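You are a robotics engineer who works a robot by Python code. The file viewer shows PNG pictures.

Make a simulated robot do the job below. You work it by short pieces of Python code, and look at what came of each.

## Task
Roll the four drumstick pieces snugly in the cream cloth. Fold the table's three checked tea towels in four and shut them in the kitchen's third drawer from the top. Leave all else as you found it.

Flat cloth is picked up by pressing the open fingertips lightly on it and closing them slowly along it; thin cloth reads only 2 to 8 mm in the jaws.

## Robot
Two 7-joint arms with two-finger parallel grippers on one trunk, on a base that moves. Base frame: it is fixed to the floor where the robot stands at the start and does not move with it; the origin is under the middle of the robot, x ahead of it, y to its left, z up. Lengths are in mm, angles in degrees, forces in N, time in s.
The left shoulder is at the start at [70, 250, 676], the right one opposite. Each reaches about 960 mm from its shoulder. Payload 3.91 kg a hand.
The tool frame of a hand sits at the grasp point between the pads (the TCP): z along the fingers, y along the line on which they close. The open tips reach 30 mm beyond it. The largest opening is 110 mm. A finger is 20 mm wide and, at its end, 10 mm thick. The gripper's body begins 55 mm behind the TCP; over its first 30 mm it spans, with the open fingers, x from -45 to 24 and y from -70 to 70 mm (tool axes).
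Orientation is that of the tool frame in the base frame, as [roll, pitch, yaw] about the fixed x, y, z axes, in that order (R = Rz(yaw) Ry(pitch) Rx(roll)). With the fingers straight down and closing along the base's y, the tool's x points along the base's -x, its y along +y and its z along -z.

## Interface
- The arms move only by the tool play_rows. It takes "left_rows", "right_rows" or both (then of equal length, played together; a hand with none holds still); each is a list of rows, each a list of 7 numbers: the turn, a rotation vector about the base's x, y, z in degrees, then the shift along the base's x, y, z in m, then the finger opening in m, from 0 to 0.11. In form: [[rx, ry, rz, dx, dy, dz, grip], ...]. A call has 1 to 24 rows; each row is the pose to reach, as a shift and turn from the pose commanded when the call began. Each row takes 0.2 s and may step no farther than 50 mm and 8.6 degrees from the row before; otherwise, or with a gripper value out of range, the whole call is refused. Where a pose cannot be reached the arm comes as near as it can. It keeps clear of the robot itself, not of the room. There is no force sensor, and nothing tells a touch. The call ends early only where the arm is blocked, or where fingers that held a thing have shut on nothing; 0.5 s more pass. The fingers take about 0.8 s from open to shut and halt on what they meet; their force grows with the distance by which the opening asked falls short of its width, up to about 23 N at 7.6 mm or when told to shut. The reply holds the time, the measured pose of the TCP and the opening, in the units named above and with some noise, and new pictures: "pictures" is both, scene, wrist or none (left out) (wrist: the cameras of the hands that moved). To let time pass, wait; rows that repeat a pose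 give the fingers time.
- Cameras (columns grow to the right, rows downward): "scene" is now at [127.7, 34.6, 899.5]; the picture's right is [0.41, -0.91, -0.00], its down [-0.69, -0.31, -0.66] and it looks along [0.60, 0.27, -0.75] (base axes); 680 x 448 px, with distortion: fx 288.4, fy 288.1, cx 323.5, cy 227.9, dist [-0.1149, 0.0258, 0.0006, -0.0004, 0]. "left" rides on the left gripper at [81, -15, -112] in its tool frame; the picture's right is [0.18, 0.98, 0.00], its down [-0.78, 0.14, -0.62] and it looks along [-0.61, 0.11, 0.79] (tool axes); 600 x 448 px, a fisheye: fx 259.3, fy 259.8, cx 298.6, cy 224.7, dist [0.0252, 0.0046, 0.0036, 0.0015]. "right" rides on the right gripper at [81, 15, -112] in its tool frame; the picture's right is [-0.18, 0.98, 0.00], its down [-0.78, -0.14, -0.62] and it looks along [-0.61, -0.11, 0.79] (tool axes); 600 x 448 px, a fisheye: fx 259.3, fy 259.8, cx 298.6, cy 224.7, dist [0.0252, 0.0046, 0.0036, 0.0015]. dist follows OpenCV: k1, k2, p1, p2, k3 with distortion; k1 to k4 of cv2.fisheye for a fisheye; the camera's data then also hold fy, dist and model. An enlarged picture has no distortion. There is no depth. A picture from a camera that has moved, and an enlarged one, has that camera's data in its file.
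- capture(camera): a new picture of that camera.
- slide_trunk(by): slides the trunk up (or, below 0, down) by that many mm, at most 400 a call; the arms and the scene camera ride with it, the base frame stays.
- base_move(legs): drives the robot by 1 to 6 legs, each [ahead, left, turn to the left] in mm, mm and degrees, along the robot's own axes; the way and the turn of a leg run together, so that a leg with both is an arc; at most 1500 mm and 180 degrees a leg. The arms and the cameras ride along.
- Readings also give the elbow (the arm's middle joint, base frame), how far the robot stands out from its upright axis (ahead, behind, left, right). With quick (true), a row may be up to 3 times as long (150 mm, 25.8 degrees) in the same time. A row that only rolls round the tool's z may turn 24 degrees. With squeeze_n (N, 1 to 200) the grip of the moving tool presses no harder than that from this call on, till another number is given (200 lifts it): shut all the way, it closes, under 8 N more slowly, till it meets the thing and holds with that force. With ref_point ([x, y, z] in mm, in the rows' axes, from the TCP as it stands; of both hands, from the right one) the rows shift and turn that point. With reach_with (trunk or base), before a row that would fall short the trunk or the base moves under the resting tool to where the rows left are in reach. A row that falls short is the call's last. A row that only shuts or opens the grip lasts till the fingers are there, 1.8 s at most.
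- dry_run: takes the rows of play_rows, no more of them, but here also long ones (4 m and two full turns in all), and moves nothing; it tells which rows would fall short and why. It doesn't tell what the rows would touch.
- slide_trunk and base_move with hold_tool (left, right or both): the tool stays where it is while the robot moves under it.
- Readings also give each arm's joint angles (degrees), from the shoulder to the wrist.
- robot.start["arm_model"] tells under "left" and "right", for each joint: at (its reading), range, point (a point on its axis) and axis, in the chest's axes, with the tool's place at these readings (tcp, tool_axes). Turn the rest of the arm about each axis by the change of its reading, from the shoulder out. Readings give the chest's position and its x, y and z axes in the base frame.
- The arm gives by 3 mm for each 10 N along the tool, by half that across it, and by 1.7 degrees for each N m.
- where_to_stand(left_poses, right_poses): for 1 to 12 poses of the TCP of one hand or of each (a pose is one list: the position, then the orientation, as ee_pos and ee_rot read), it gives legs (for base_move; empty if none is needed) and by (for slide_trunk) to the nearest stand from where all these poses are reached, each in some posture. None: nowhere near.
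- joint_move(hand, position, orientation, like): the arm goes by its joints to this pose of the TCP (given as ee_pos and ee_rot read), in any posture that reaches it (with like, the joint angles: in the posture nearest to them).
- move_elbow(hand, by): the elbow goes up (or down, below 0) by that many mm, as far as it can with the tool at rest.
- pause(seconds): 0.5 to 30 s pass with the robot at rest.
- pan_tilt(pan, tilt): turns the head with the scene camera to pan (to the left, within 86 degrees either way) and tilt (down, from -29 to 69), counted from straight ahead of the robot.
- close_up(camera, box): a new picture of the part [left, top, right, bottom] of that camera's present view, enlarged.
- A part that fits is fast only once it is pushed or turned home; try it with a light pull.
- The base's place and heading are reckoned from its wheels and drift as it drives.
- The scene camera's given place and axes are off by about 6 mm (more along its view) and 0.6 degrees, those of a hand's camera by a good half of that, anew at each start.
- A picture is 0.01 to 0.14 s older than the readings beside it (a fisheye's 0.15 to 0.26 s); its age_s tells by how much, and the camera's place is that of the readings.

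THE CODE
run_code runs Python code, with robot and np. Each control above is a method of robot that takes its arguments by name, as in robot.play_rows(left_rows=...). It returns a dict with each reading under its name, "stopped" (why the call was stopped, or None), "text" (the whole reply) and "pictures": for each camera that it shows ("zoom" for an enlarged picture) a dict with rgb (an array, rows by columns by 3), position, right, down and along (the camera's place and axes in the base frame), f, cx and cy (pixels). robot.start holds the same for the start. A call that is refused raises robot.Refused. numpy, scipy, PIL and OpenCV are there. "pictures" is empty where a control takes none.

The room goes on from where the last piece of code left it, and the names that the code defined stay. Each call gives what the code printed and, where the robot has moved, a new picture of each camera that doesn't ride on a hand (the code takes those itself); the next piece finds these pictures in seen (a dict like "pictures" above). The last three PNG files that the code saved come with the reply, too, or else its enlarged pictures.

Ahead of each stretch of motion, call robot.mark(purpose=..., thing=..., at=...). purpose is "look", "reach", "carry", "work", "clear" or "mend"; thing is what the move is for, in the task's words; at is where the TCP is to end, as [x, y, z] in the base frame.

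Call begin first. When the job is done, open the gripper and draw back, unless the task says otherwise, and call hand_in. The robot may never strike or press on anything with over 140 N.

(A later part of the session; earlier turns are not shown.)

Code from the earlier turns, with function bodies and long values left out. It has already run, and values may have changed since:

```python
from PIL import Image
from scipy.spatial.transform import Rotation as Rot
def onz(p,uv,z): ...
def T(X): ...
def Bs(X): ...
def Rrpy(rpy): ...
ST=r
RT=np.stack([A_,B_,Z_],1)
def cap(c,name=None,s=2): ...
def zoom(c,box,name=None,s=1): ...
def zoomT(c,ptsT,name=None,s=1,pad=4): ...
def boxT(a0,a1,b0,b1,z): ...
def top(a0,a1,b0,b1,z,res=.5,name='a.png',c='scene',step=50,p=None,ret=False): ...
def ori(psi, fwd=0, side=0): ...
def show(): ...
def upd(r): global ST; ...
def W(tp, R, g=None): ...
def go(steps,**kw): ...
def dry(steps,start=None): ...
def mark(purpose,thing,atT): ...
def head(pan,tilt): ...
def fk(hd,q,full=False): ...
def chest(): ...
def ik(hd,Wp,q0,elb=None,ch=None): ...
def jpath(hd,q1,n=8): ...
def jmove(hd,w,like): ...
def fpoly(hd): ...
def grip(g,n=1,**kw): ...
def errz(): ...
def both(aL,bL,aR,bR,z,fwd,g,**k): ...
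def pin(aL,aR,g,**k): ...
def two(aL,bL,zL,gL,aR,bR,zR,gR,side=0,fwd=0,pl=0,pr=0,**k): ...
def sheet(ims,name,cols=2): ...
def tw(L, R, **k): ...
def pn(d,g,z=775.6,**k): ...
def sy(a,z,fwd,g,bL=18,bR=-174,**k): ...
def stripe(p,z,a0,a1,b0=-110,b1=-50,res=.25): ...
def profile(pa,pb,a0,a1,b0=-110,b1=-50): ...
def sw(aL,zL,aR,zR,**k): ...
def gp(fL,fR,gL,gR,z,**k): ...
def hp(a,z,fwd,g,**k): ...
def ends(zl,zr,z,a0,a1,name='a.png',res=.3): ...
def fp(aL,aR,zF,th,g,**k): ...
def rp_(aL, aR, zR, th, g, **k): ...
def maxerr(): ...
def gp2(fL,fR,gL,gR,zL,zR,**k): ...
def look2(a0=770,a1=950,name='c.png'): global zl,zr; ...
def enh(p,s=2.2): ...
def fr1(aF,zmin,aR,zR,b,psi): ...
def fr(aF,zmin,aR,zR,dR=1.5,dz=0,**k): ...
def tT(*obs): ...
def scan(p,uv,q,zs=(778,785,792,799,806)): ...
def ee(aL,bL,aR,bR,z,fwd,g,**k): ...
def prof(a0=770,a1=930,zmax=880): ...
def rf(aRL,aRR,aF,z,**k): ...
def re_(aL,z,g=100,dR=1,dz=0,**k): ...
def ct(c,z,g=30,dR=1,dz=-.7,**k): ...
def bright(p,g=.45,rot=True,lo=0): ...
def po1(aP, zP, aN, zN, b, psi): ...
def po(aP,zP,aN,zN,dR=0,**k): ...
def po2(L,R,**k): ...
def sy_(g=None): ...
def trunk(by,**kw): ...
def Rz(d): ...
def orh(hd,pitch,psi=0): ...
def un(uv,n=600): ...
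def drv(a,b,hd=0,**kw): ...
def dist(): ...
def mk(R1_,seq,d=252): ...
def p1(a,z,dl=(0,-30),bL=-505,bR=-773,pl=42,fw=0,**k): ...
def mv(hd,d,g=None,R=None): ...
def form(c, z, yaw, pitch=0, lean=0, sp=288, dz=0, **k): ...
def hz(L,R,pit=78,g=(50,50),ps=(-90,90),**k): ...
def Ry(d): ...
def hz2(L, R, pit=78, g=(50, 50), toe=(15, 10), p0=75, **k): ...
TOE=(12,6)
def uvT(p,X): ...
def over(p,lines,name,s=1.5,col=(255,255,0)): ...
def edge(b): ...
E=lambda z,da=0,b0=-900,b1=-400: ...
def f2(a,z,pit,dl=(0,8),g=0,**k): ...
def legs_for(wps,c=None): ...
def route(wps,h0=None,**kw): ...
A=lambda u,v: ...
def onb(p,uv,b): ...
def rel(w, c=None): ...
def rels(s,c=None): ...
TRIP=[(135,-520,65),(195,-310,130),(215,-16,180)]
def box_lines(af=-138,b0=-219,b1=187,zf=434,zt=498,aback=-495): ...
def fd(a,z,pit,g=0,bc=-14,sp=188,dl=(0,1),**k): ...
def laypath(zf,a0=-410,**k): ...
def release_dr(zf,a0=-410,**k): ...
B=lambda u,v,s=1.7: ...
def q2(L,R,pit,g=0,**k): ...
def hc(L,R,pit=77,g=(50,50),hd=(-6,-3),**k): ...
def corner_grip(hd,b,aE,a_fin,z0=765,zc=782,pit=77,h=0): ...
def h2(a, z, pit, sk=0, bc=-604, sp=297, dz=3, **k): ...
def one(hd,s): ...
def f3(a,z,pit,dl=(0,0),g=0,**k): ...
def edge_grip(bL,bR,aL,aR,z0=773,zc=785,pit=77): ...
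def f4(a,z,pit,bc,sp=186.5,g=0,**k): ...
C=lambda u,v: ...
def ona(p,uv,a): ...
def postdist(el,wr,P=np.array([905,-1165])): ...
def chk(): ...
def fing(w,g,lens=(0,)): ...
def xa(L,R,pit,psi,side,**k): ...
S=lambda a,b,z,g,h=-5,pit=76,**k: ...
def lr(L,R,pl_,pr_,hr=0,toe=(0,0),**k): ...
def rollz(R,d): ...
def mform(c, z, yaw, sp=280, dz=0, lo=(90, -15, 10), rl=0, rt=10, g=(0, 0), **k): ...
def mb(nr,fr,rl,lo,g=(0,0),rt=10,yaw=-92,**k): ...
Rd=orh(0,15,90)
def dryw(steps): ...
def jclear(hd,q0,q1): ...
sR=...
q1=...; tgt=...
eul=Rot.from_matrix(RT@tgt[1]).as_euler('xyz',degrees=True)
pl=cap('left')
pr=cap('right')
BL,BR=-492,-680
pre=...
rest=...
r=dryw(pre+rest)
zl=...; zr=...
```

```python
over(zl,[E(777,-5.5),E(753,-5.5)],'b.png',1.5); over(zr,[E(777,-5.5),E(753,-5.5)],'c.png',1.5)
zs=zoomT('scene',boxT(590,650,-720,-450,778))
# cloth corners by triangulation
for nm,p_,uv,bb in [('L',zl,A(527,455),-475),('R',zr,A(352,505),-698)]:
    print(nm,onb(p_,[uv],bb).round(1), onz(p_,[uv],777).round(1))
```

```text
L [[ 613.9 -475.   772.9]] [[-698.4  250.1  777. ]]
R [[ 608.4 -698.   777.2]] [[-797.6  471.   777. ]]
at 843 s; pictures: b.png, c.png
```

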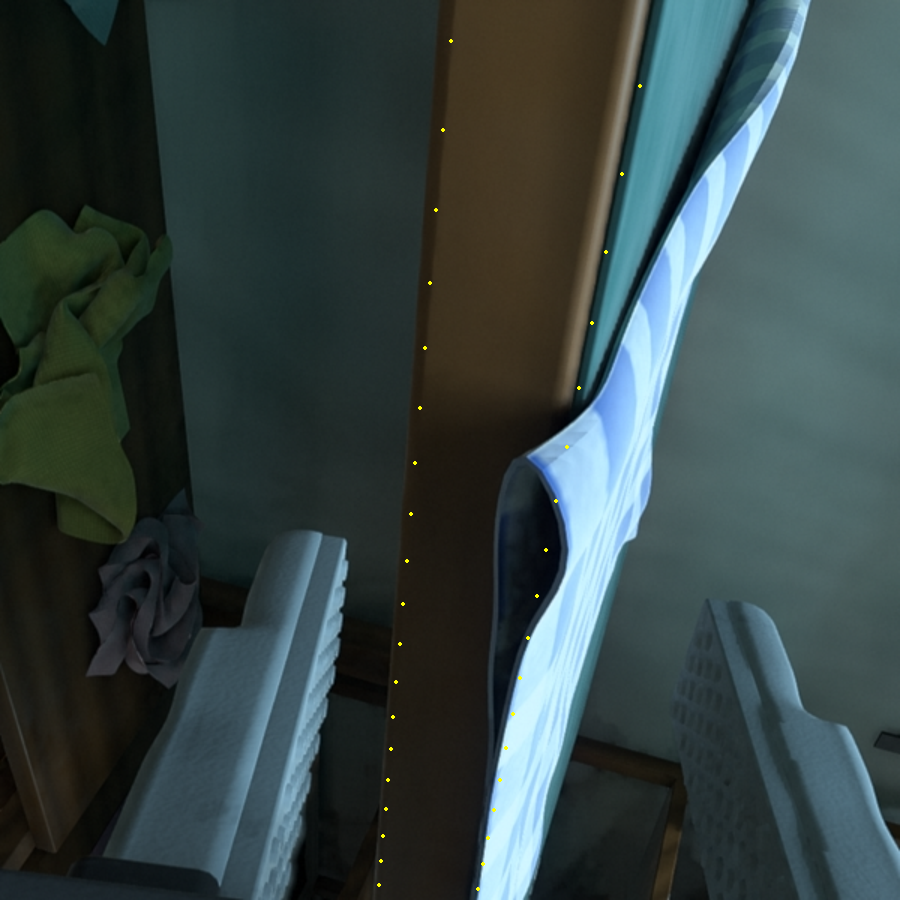

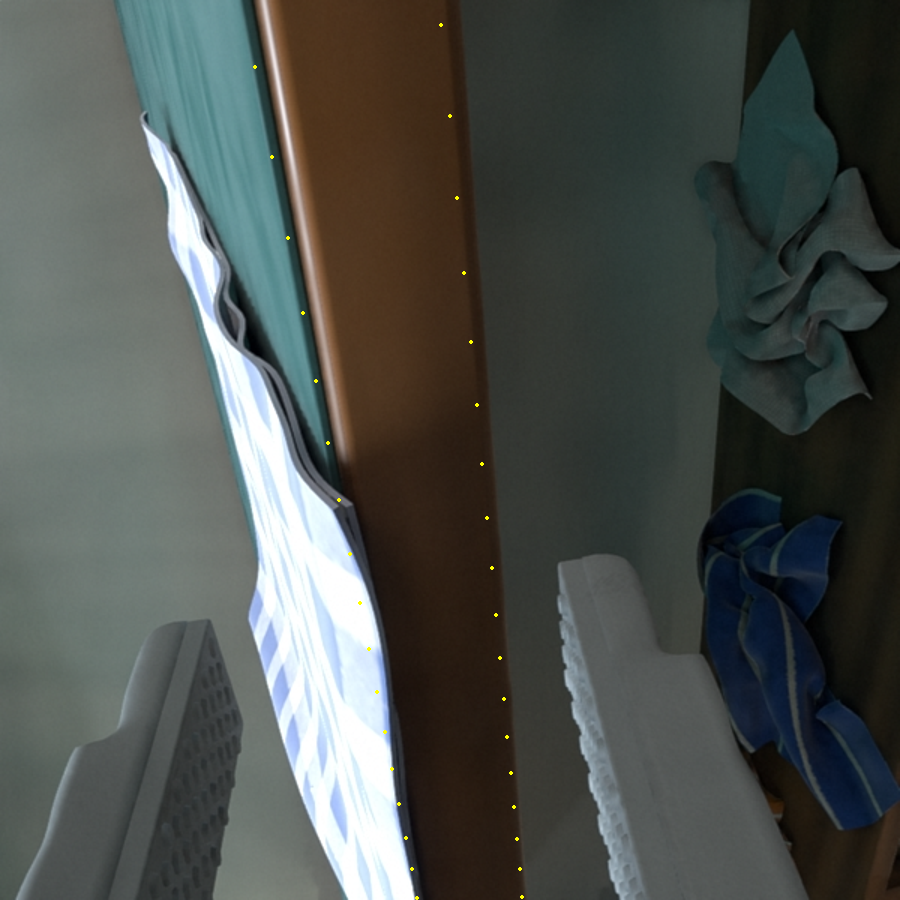

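```python
eg=edge_grip(BL,BR,626.3,626.0,zc=783)
mark('reach','blue tea towel (second fold)',(593,BL,790))
go(eg); show()
zl=zoom('left',[230,110,380,260],'b.png',1.3); zr=zoom('right',[220,110,370,260],'c.png',1.3)
top(570,670,-720,-450,778,.25,'a.png',step=20)
```

```text
left tip [ 621.4 -492.1  782.6] ori [266.9 -76.3  11.6] open 2.6 err [-0.3 -0.1 -0.2] q [  34   48 -103  118  -56  -73   20] elb [ 394. -115.  994.]
right tip [ 621.5 -680.6  782.5] ori [ 91.5 -76.8  -5.7] open 2.6 err [-0.  -0.6  0.5] q [  48   21 -120  110  -39 -100   23] elb [  519. -1027.   973.]
t 845.6 rob [ 166.6 -646.7    0.2] chest z 1231.0 stopped None
at 846 s; pictures: scene, b.png, c.png, a.png
```

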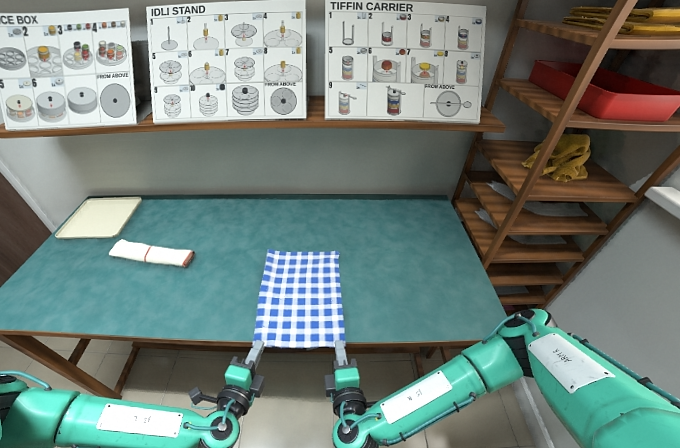

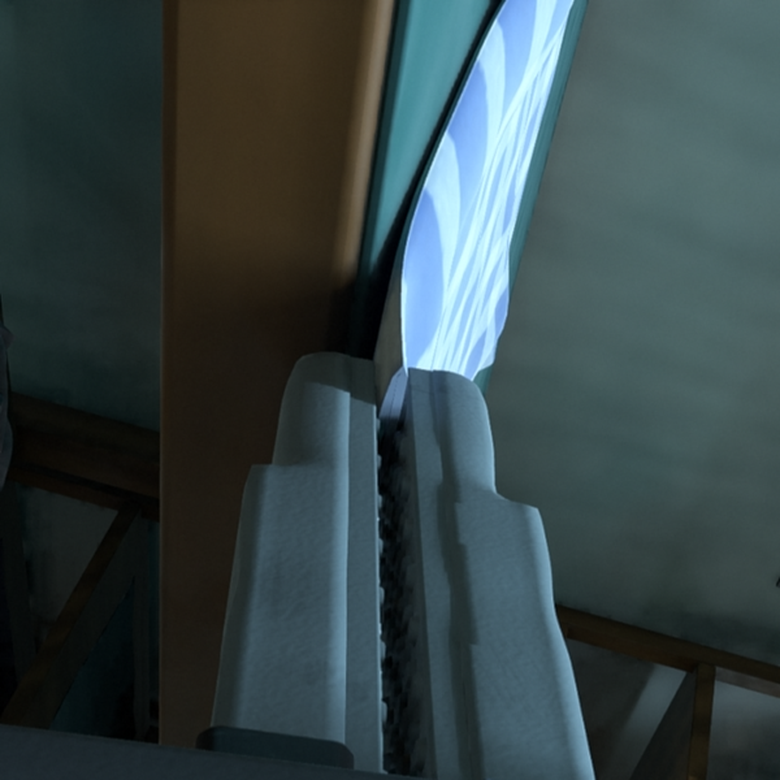

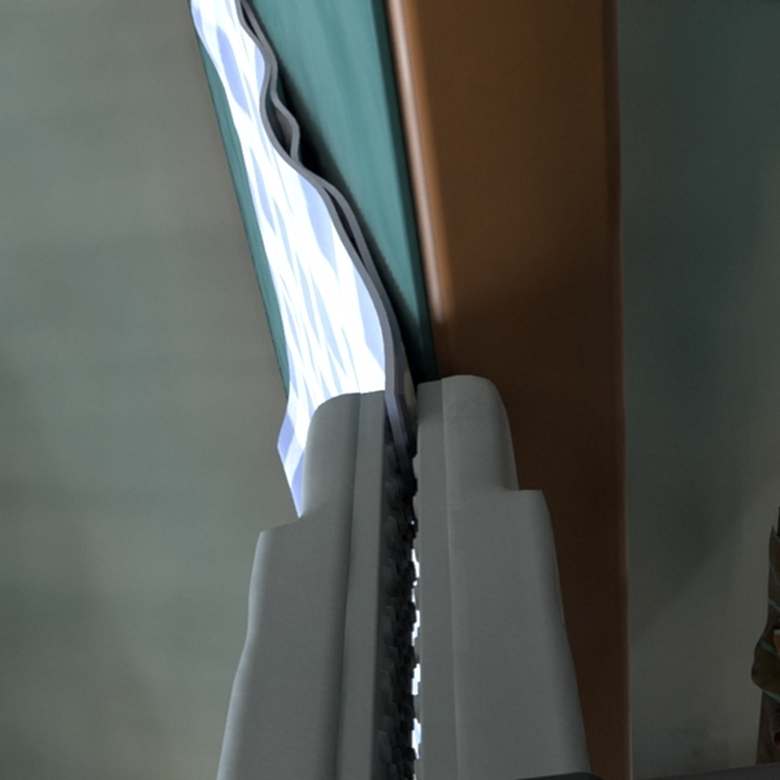

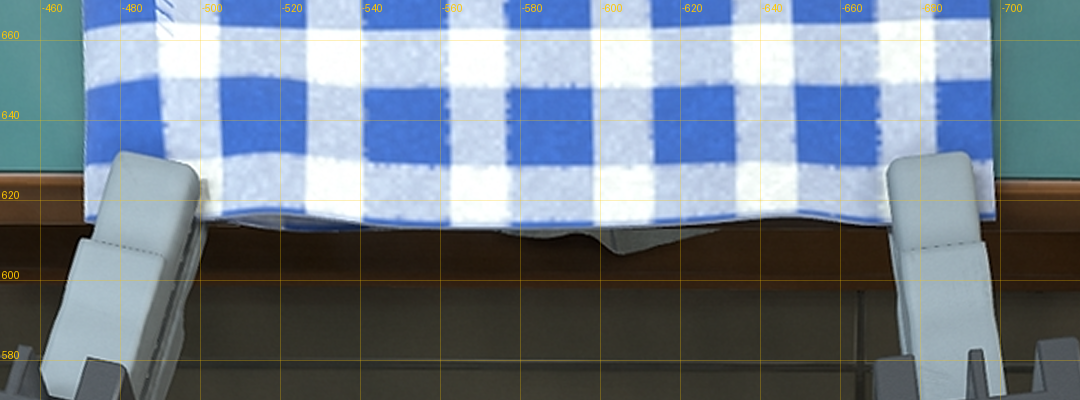

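```python
def f5(a,z,pit,bc,sp=187.5,g=0,dl=(0,0),**k): return hz2((a+dl[0],bc+sp/2,z+dl[1]),(a,bc-sp/2,z),pit,g,TOE,**k)
bc0=-586.3
lift=[f5(626,838,56,bc0,v=25),f5(630,935,30,bc0-6),f5(610,1038,10,bc0-28),f5(593,1099,6,bc0-52,v=30),f5(591.5,1082,6,bc0-55,v=14)]
rest=[f5(a,z,p_,bc0-55) for a,z,p_ in [(602,1064,6),(685,1058,10),(798,936,24),(688,854,50),(612,794,63),(580,775,77),(622,785,77),(646,890,45),(656,937,35)]]
r=dryw(lift+rest)
if 'every row' in r['text']:
    mark('work','blue tea towel (second fold)',(592,bc0-55+94,1112))
    go(lift); show()
    p=cap('scene','s.png',1.5)
    pl=cap('left'); pr=cap('right')
    Image.fromarray(np.hstack([pl['rgb'],pr['rgb']])).resize((1800,672),Image.BICUBIC).save('c.png')
```

```text
14 every row is in reach
left tip [ 591.2 -548.2 1081.9] ori [267.1  -5.6  11.4] open 2.6 err [-0.2 -0.8 -0. ] q [ 86  42 -73 132  92 -91  -4] elb [ 549. -144. 1214.]
right tip [ 591.5 -735.7 1082.4] ori [91.7 -6.  -6.1] open 2.6 err [-0.  -0.9  0.4] q [ 87  36 -74 131  91 -97   2] elb [  575. -1120.  1218.]
t 848.9 rob [ 166.6 -646.7    0.2] chest z 1231.5 stopped None
at 850 s; pictures: scene, s.png, c.png
```

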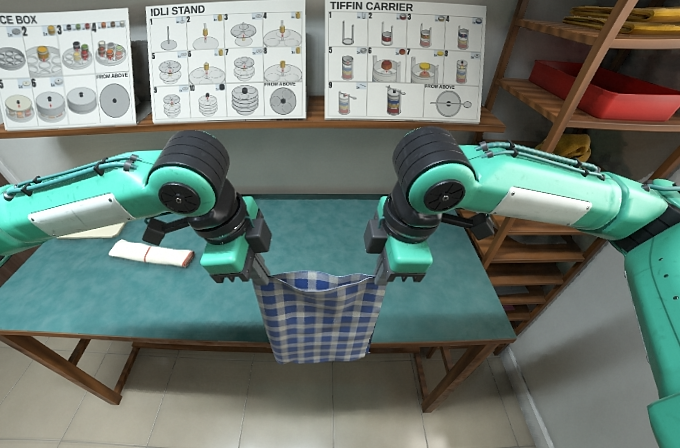

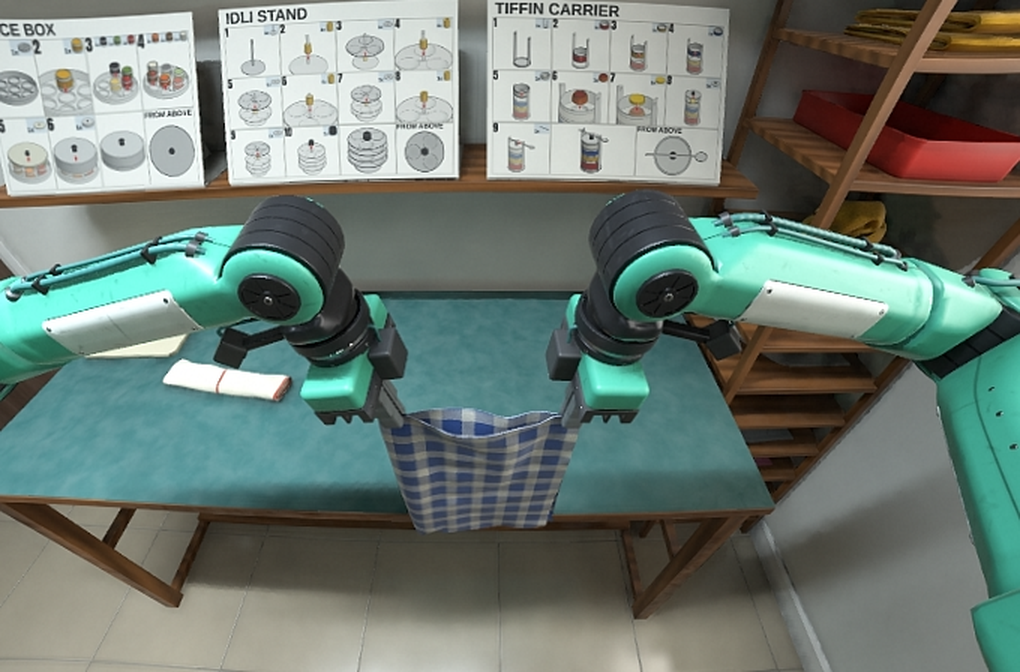

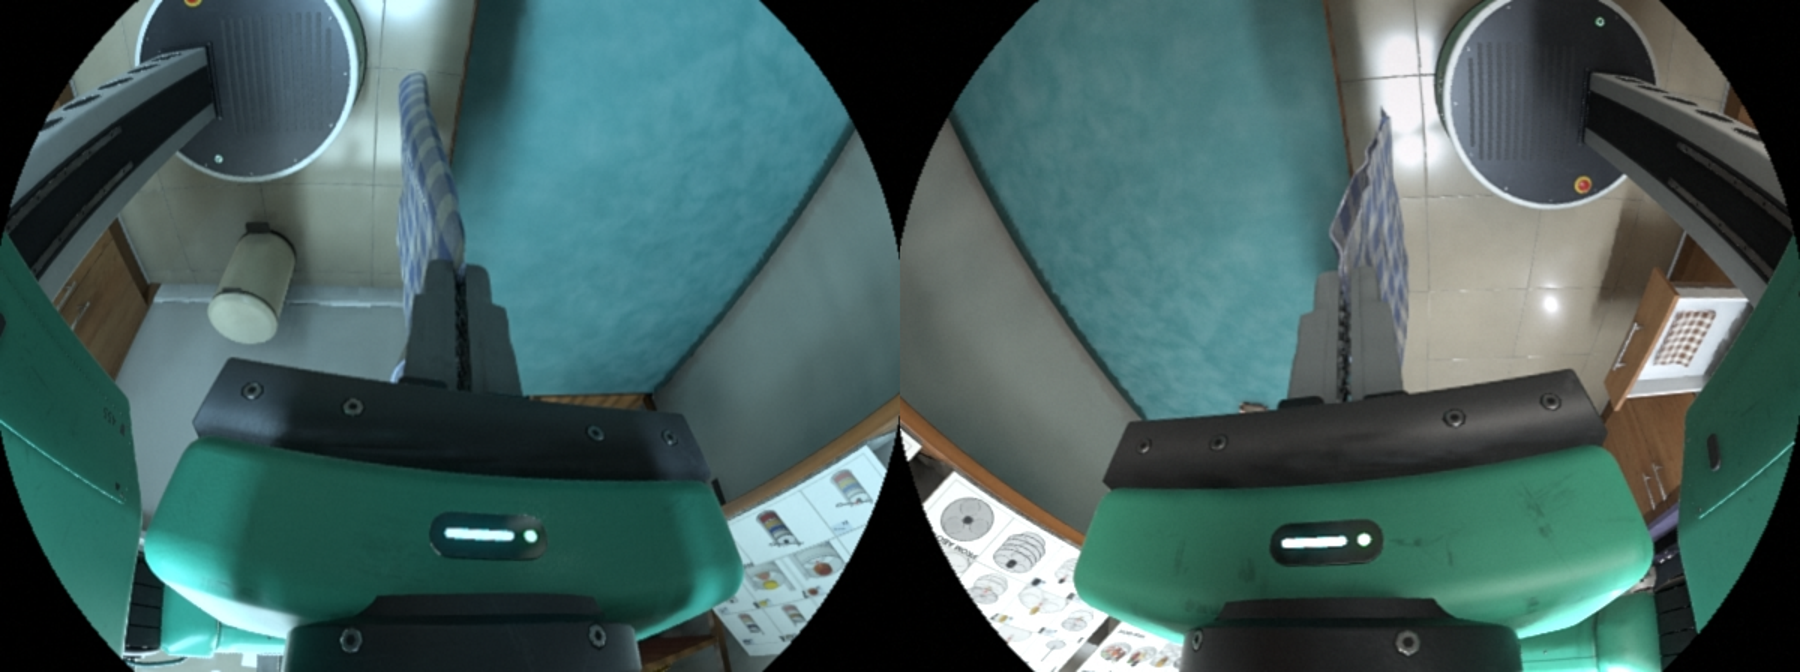

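```python
zs=zoom('scene',[250,255,395,375],'a.png',1.5)
zl=zoom('left',[240,30,340,130],'b.png',1.5); zr=zoom('right',[270,55,370,155],'c.png',1.5)
```

```text
at 852 s; pictures: a.png, b.png, c.png
```

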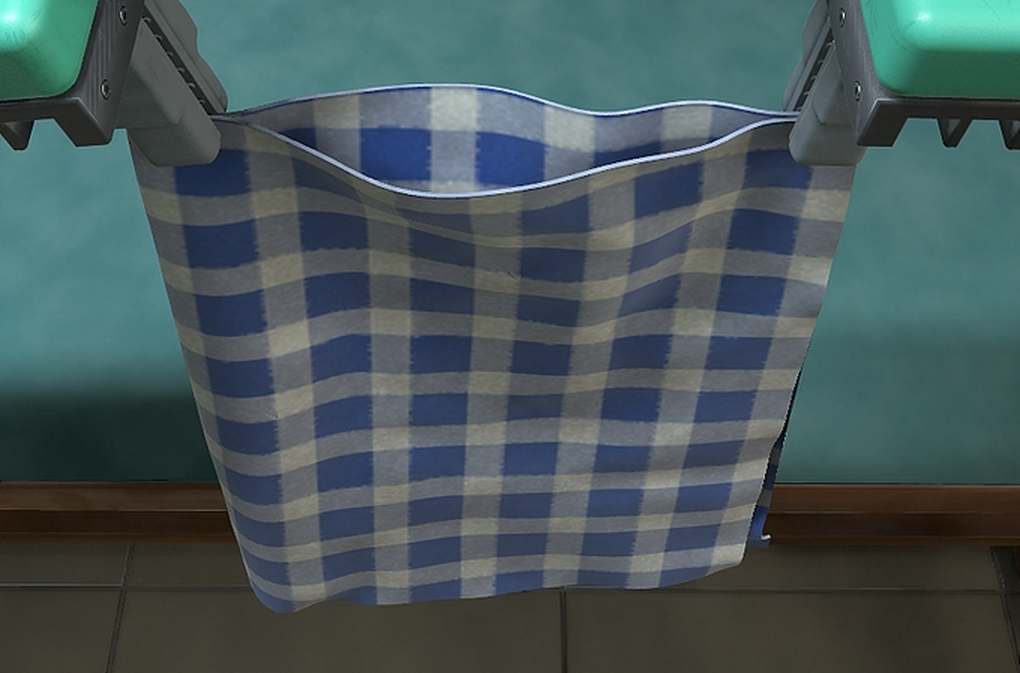

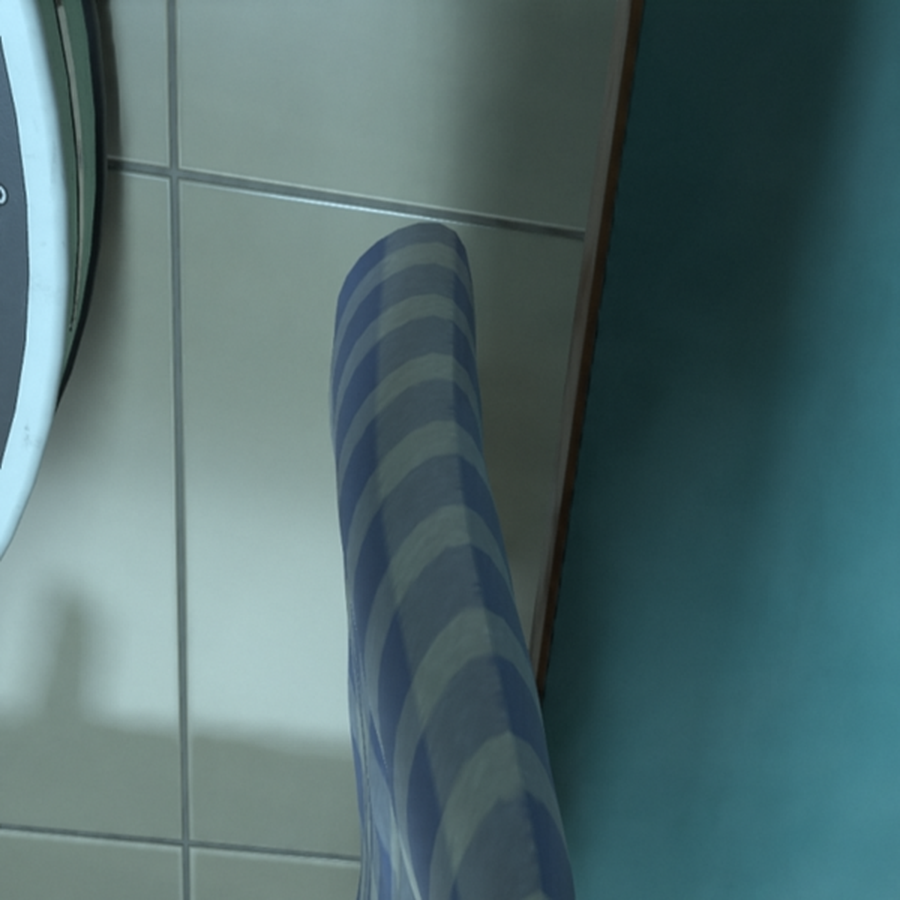

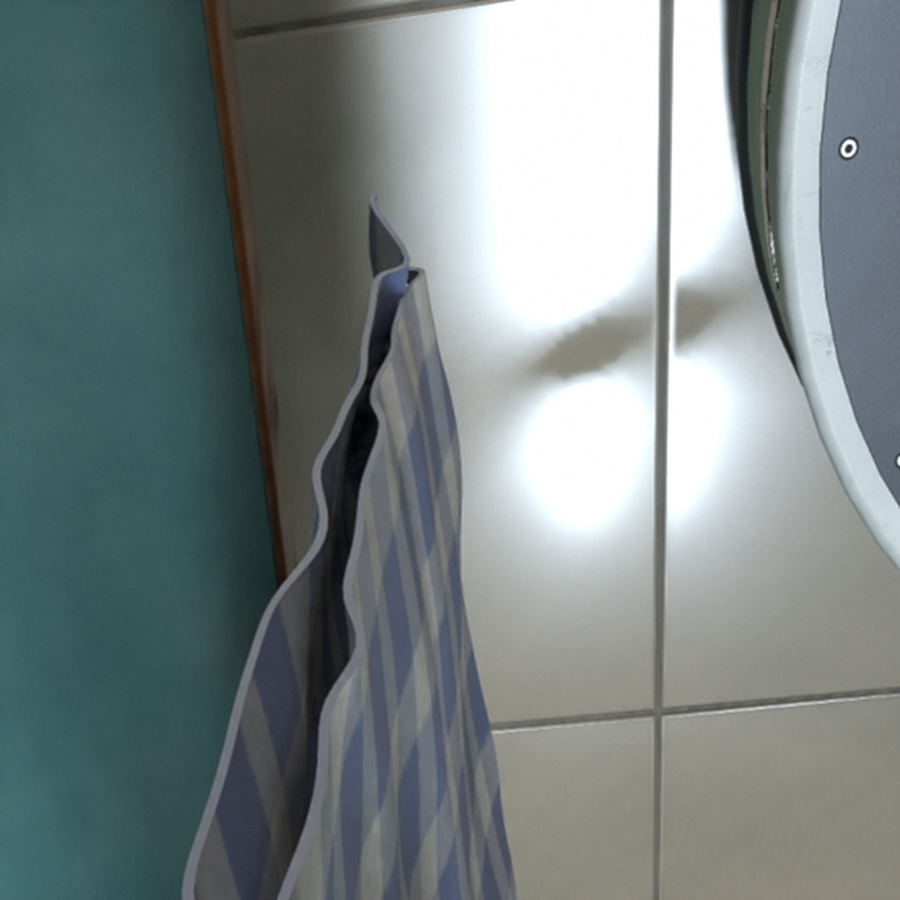

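```python
print(tT((zs,A(770,540)),(zr,A(376,197))))
print(tT((zs,A(741,563)),(zr,A(422,270))))
print(tT((zs,A(268,607)),(zl,A(385,237))))
```

```text
(array([ 595.3, -753.9,  789.8]), [0.4, 0.4])
(array([ 586.9, -740.3,  788. ]), [1.0, 1.0])
(array([ 583.8, -536.4,  748.9]), [0.0, 0.0])
at 852 s; pictures: none, as the robot has not moved
```

```python
print(tT((zs,A(283,612)),(zl,A(338,295))))
print(tT((zs,A(252,590)),(zl,A(425,223))))
print(tT((zs,A(258,598)),(zl,A(385,237))))
print(ona(zs,[A(380,604),A(500,597),A(620,588)],585).round())
```

```text
(array([ 574.4, -544.9,  765.8]), [1.1, 1.1])
(array([ 590.7, -530.6,  753.8]), [1.9, 1.9])
(array([ 583.1, -533.7,  761. ]), [0.3, 0.3])
[[ 585. -586.  749.]
 [ 585. -639.  756.]
 [ 585. -691.  765.]]
at 852 s; pictures: none, as the robot has not moved
```

```python
bc=bc0-55
dr=[f5(602,1064,6,bc,sp=189,v=16),f5(644,1062,8,bc,sp=189,v=22),f5(685,1058,10,bc,sp=189,v=24),f5(744,1028,15,bc,sp=189,v=28),f5(781,981,20,bc,sp=189,v=28),f5(797,936,24,bc,sp=189,v=24)]
mark('work','blue tea towel (second fold)',(785,bc+94,963))
go(dr); show()
zs=zoom('scene',[240,240,410,370],'a.png',1.5)
pl=cap('left'); pr=cap('right')
Image.fromarray(np.hstack([pl['rgb'],pr['rgb']])).resize((1800,672),Image.BICUBIC).save('c.png')
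top(570,700,-790,-500,778,.3,'b.png',step=20)
```

```text
left tip [ 797.1 -547.   935.7] ori [266.9 -23.5  11.6] open 2.6 err [ 0.2 -0.2 -0.2] q [ 72  38 -83 108  58 -71 -24] elb [ 552. -166. 1136.]
right tip [ 796.9 -736.1  936.3] ori [ 91.6 -23.8  -6.2] open 2.6 err [-0.  -0.4  0.3] q [ 74  34 -85 107  55 -77 -18] elb [  572. -1106.  1141.]
t 855.1 rob [ 166.6 -646.7    0.2] chest z 1232.2 stopped None
at 856 s; pictures: scene, a.png, c.png, b.png
```

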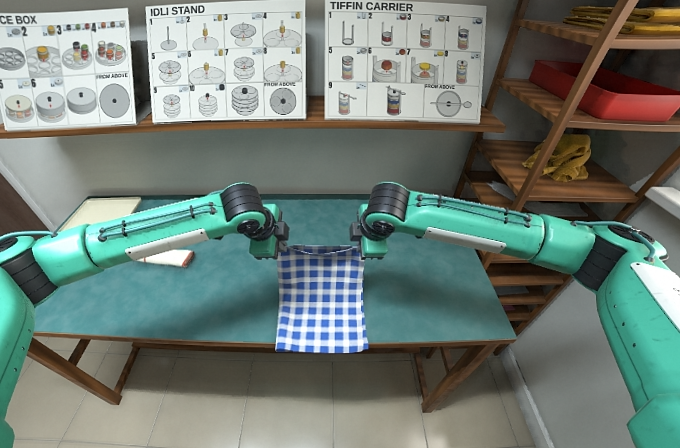

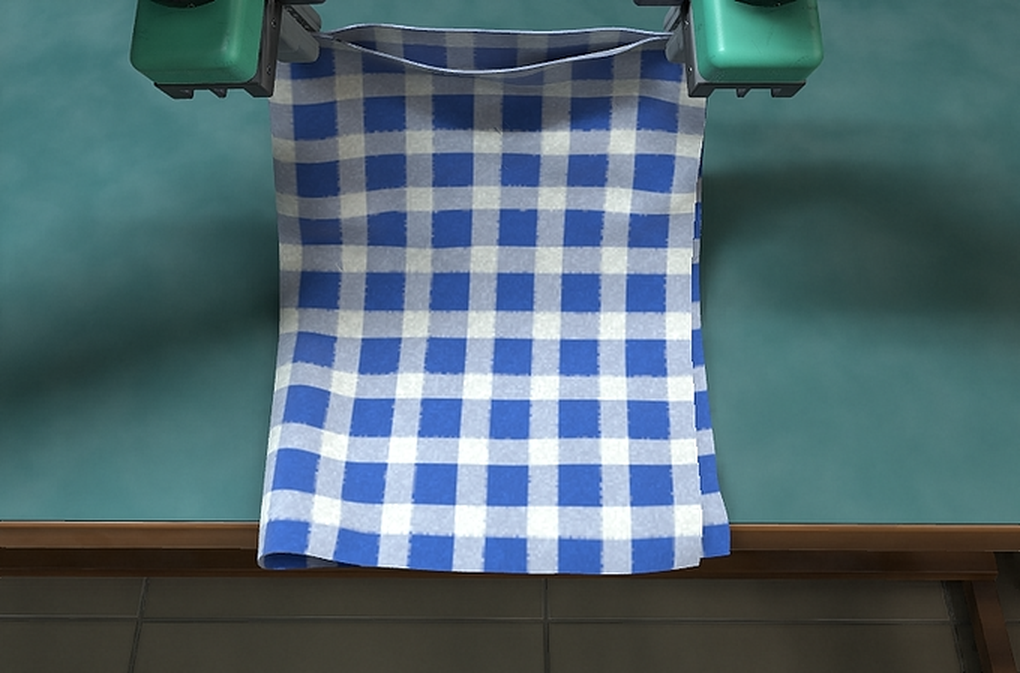

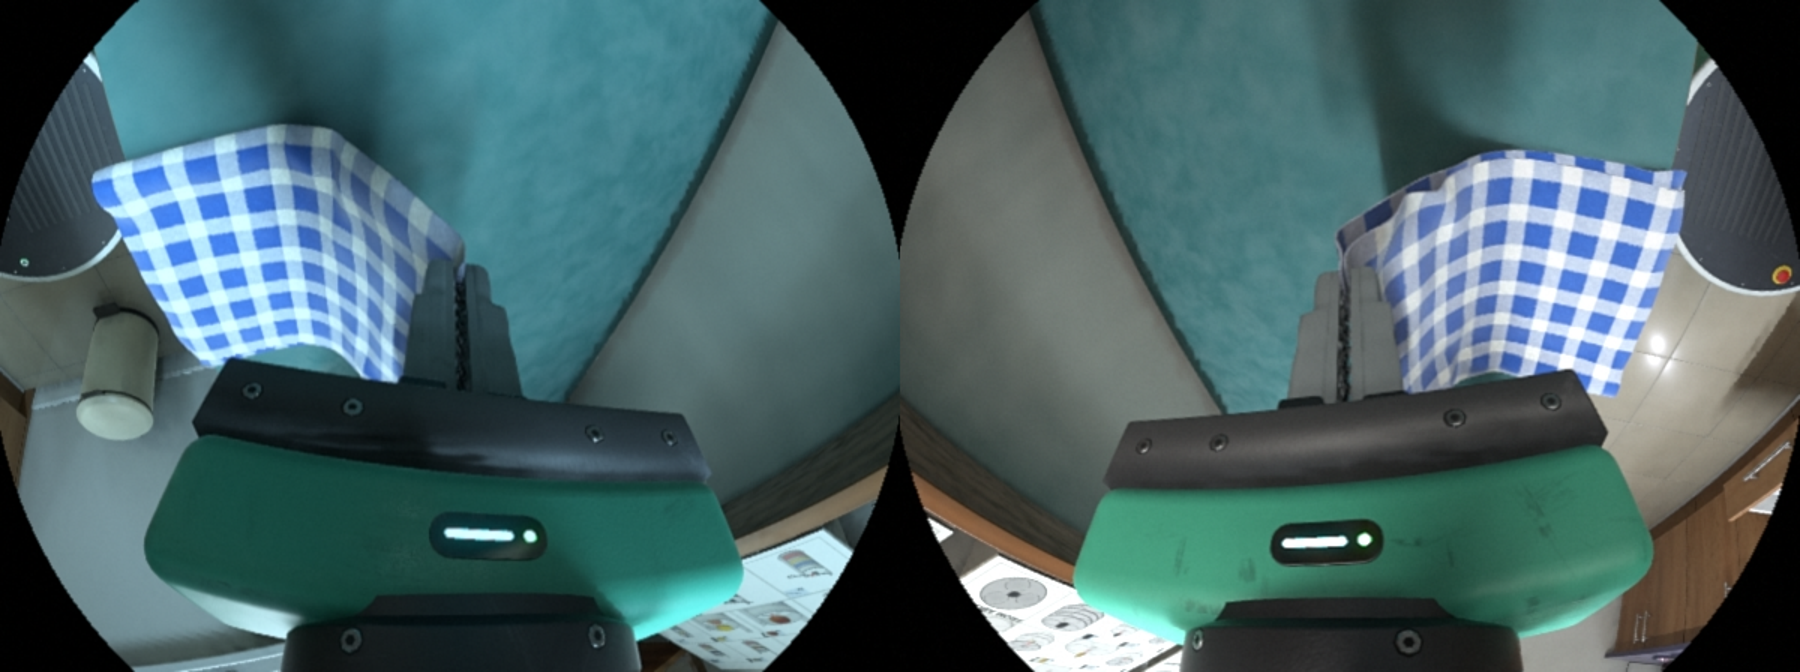

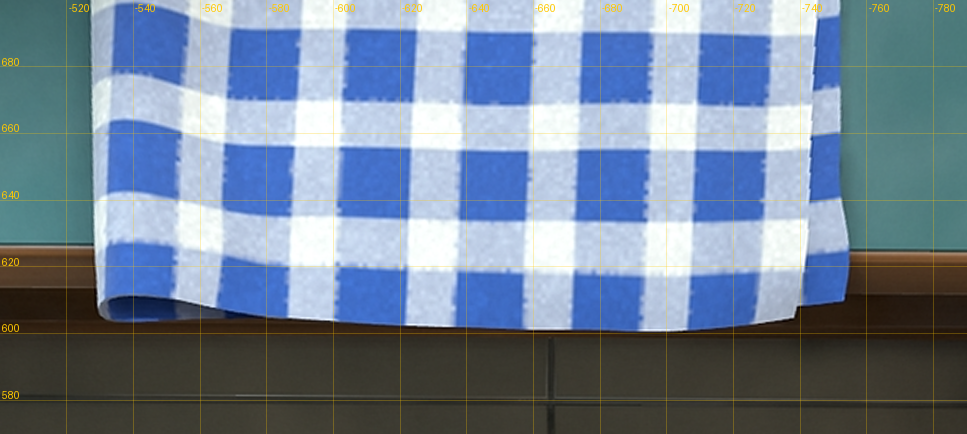

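```python
fb=[f5(787,897,30,bc,sp=189,v=22),f5(738,887,40,bc,sp=189,v=26),f5(686,856,50,bc,sp=189,v=26),f5(641,819,58,bc,sp=189,v=24),f5(612,793,63,bc,sp=188,v=16)]
r=dry(fb)
if 'every row' in r['text']:
    mark('work','blue tea towel (second fold)',(585,bc+94,807))
    go(fb); show()
    zl=zoom('left',[200,70,380,250],'b.png',1.3); zr=zoom('right',[220,70,400,250],'c.png',1.3)
    top(570,810,-790,-500,780,.3,'a.png',step=20)
```

```text
14 rows; every row is in reach
left tip [ 612.  -548.1  792.5] ori [267.1 -62.5  11.7] open 2.6 err [ 0.1 -0.7 -0.4] q [  38   42 -102  124  -35  -76    9] elb [ 428. -145.  986.]
right tip [ 611.6 -735.8  792.6] ori [ 91.6 -62.8  -5.9] open 2.6 err [-0.4 -0.5 -0.3] q [  45   35 -110  123  -30  -89   15] elb [  478. -1112.   988.]
t 858.9 rob [ 166.6 -646.7    0.2] chest z 1231.5 stopped None
at 859 s; pictures: scene, b.png, c.png, a.png
```

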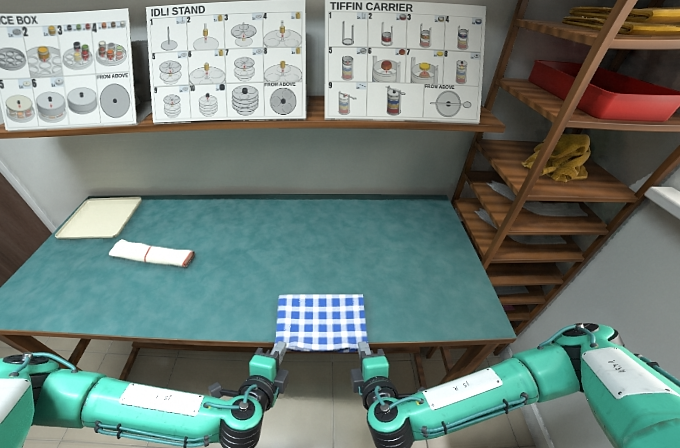

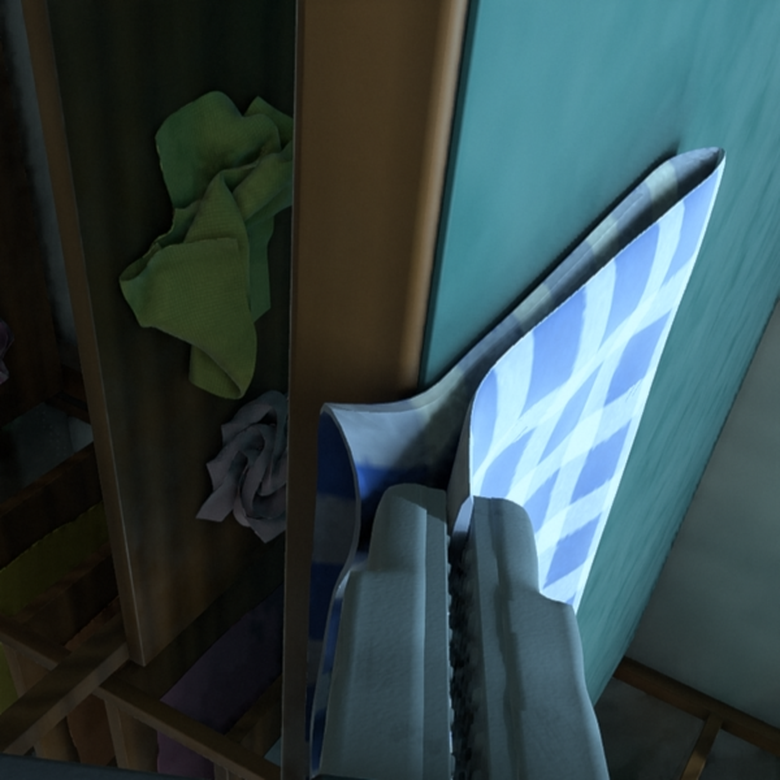

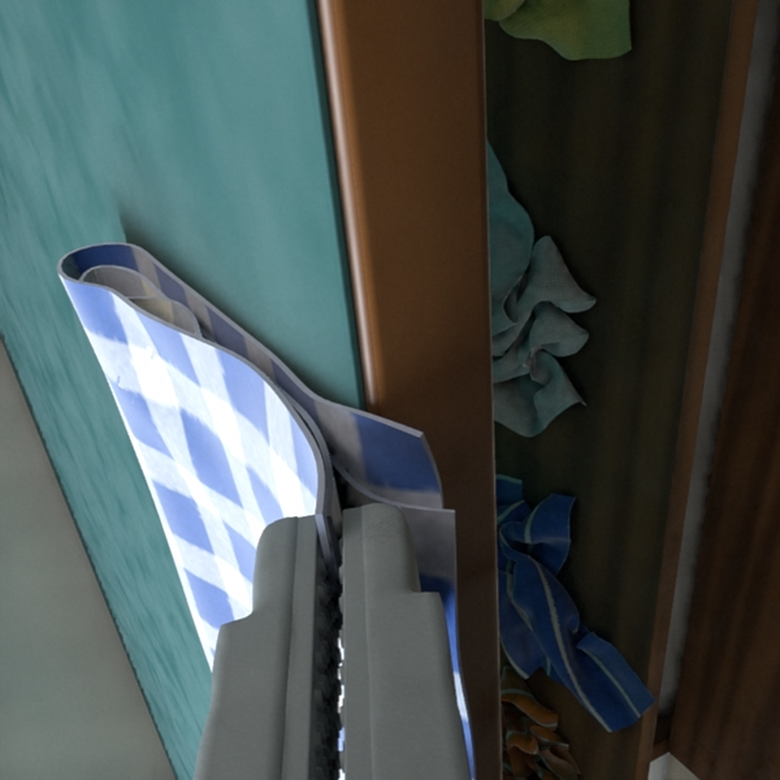

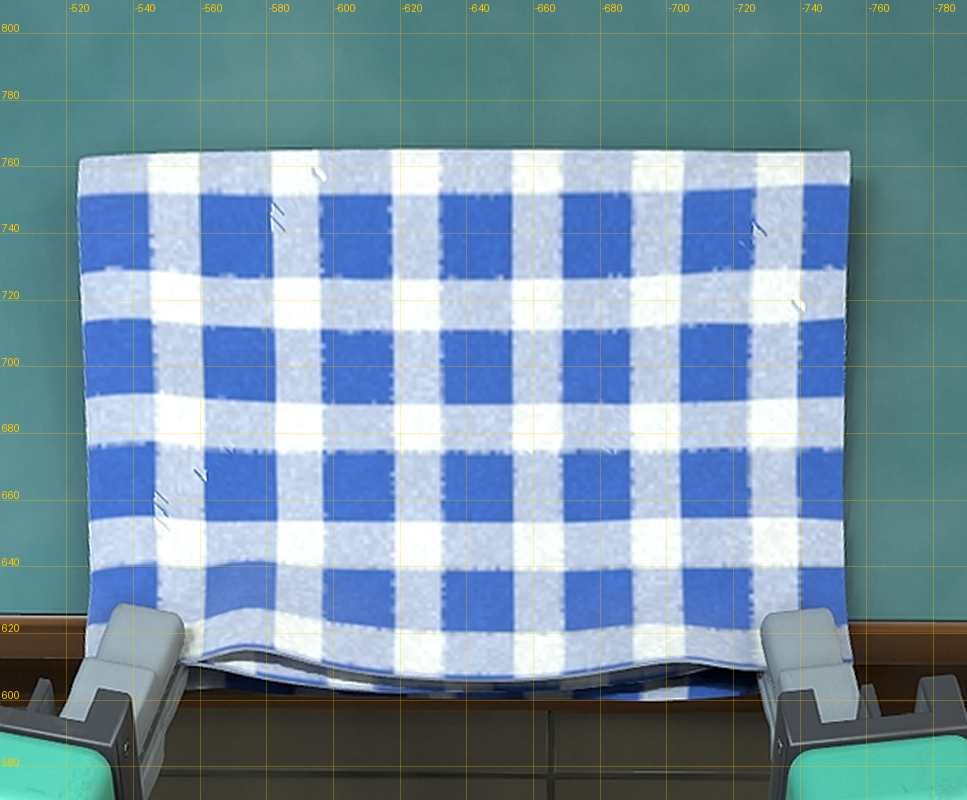

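```python
mark('clear','blue tea towel (second fold)',(553,bc+94,782))
grip(dict(left=14,right=14)); print(ST['left_opening'],ST['right_opening'])
if min(ST['left_opening'],ST['right_opening'])>10:
    out=[f5(583,793,70,bc,sp=188,g=22,v=14),f5(582,773,77,bc,sp=188,g=52,v=14)]
    go(out); show()
    zl=zoom('left',[200,70,380,250],'b.png',1.3); zr=zoom('right',[220,70,400,250],'c.png',1.3)
    top(570,810,-790,-500,780,.3,'a.png',step=20)
```

```text
13.6 13.6
left tip [ 581.2 -547.5  772.6] ori [267.2 -76.7  11.7] open 51.9 err [-0.8 -0.1 -0.5] q [  32   40 -107  116  -58  -81   17] elb [ 405. -159.  956.]
right tip [ 581.9 -735.8  773.3] ori [ 91.5 -76.7  -5.9] open 51.8 err [-0.1 -0.6  0.4] q [  40   32 -117  115  -50  -96   20] elb [  458. -1092.   956.]
t 861.2 rob [ 166.6 -646.7    0.2] chest z 1231.3 stopped None
at 861 s; pictures: scene, b.png, c.png, a.png
```

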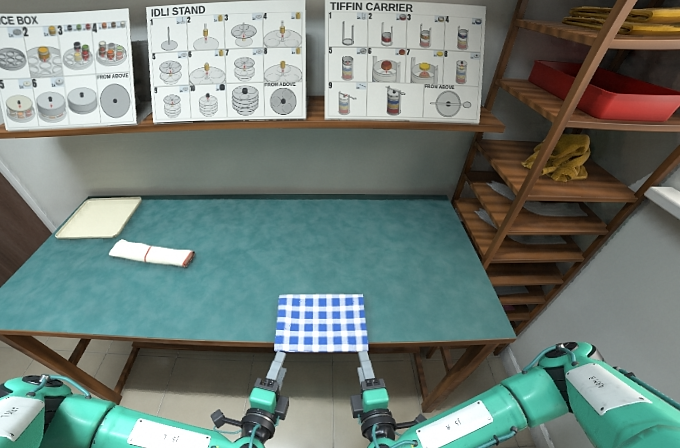

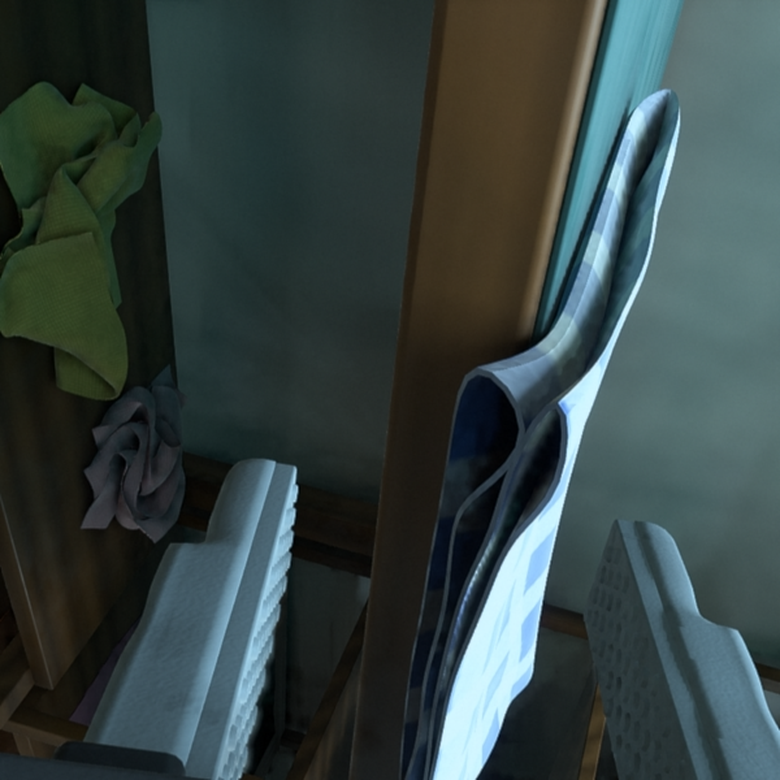

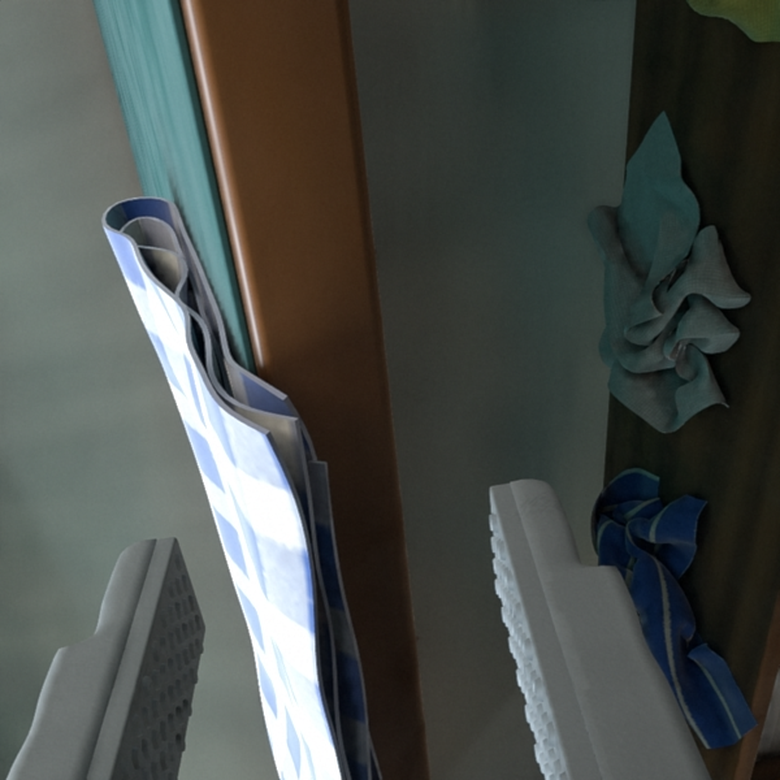

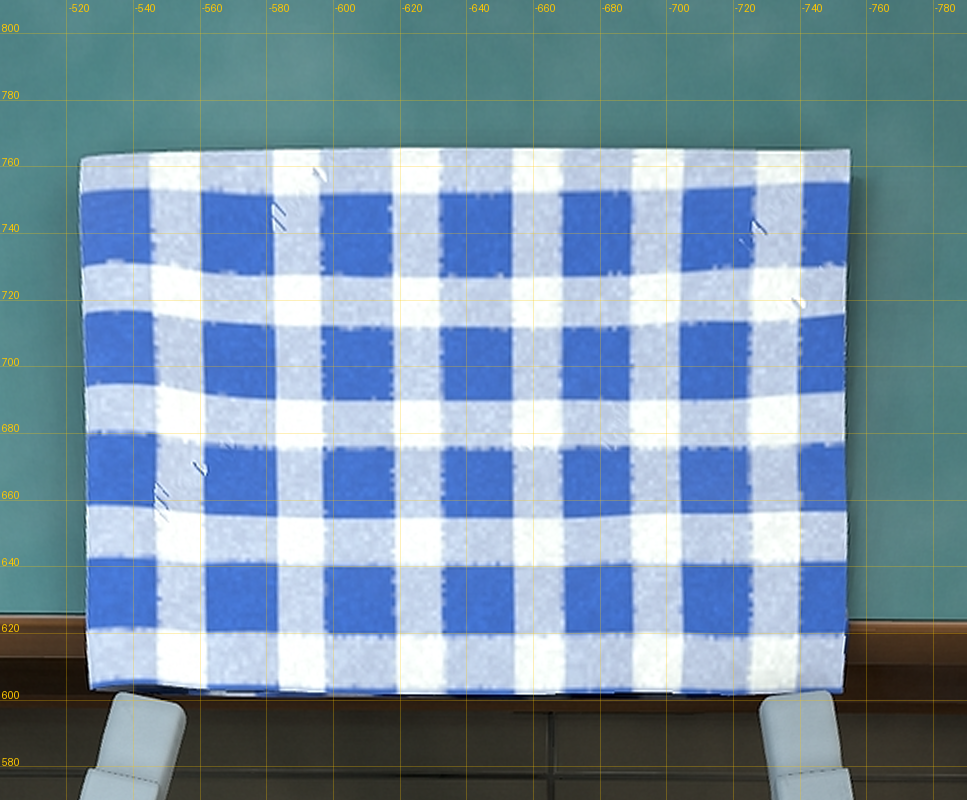

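```python
eg=edge_grip(-546.5,-733,626.0,625.0)
mark('reach','blue tea towel (folded)',(592,-546,792))
go(eg); show()
zl=zoom('left',[230,110,380,260],'b.png',1.3); zr=zoom('right',[220,110,370,260],'c.png',1.3)
print(TRIP)
```

```text
left tip [ 621.4 -547.   784.6] ori [267.1 -76.6  11.7] open 4.4 err [-0.1 -0.5 -0.4] q [  35   40 -104  116  -53  -78   16] elb [ 420. -156.  968.]
right tip [ 620.3 -733.3  784.4] ori [ 91.5 -76.8  -5.7] open 4.4 err [-0.2 -0.3  0.4] q [  43   32 -114  114  -46  -92   19] elb [  472. -1095.   969.]
t 863.8 rob [ 166.6 -646.7    0.2] chest z 1230.9 stopped None
[(135, -520, 65), (195, -310, 130), (215, -16, 180)]
at 864 s; pictures: scene, b.png, c.png
```

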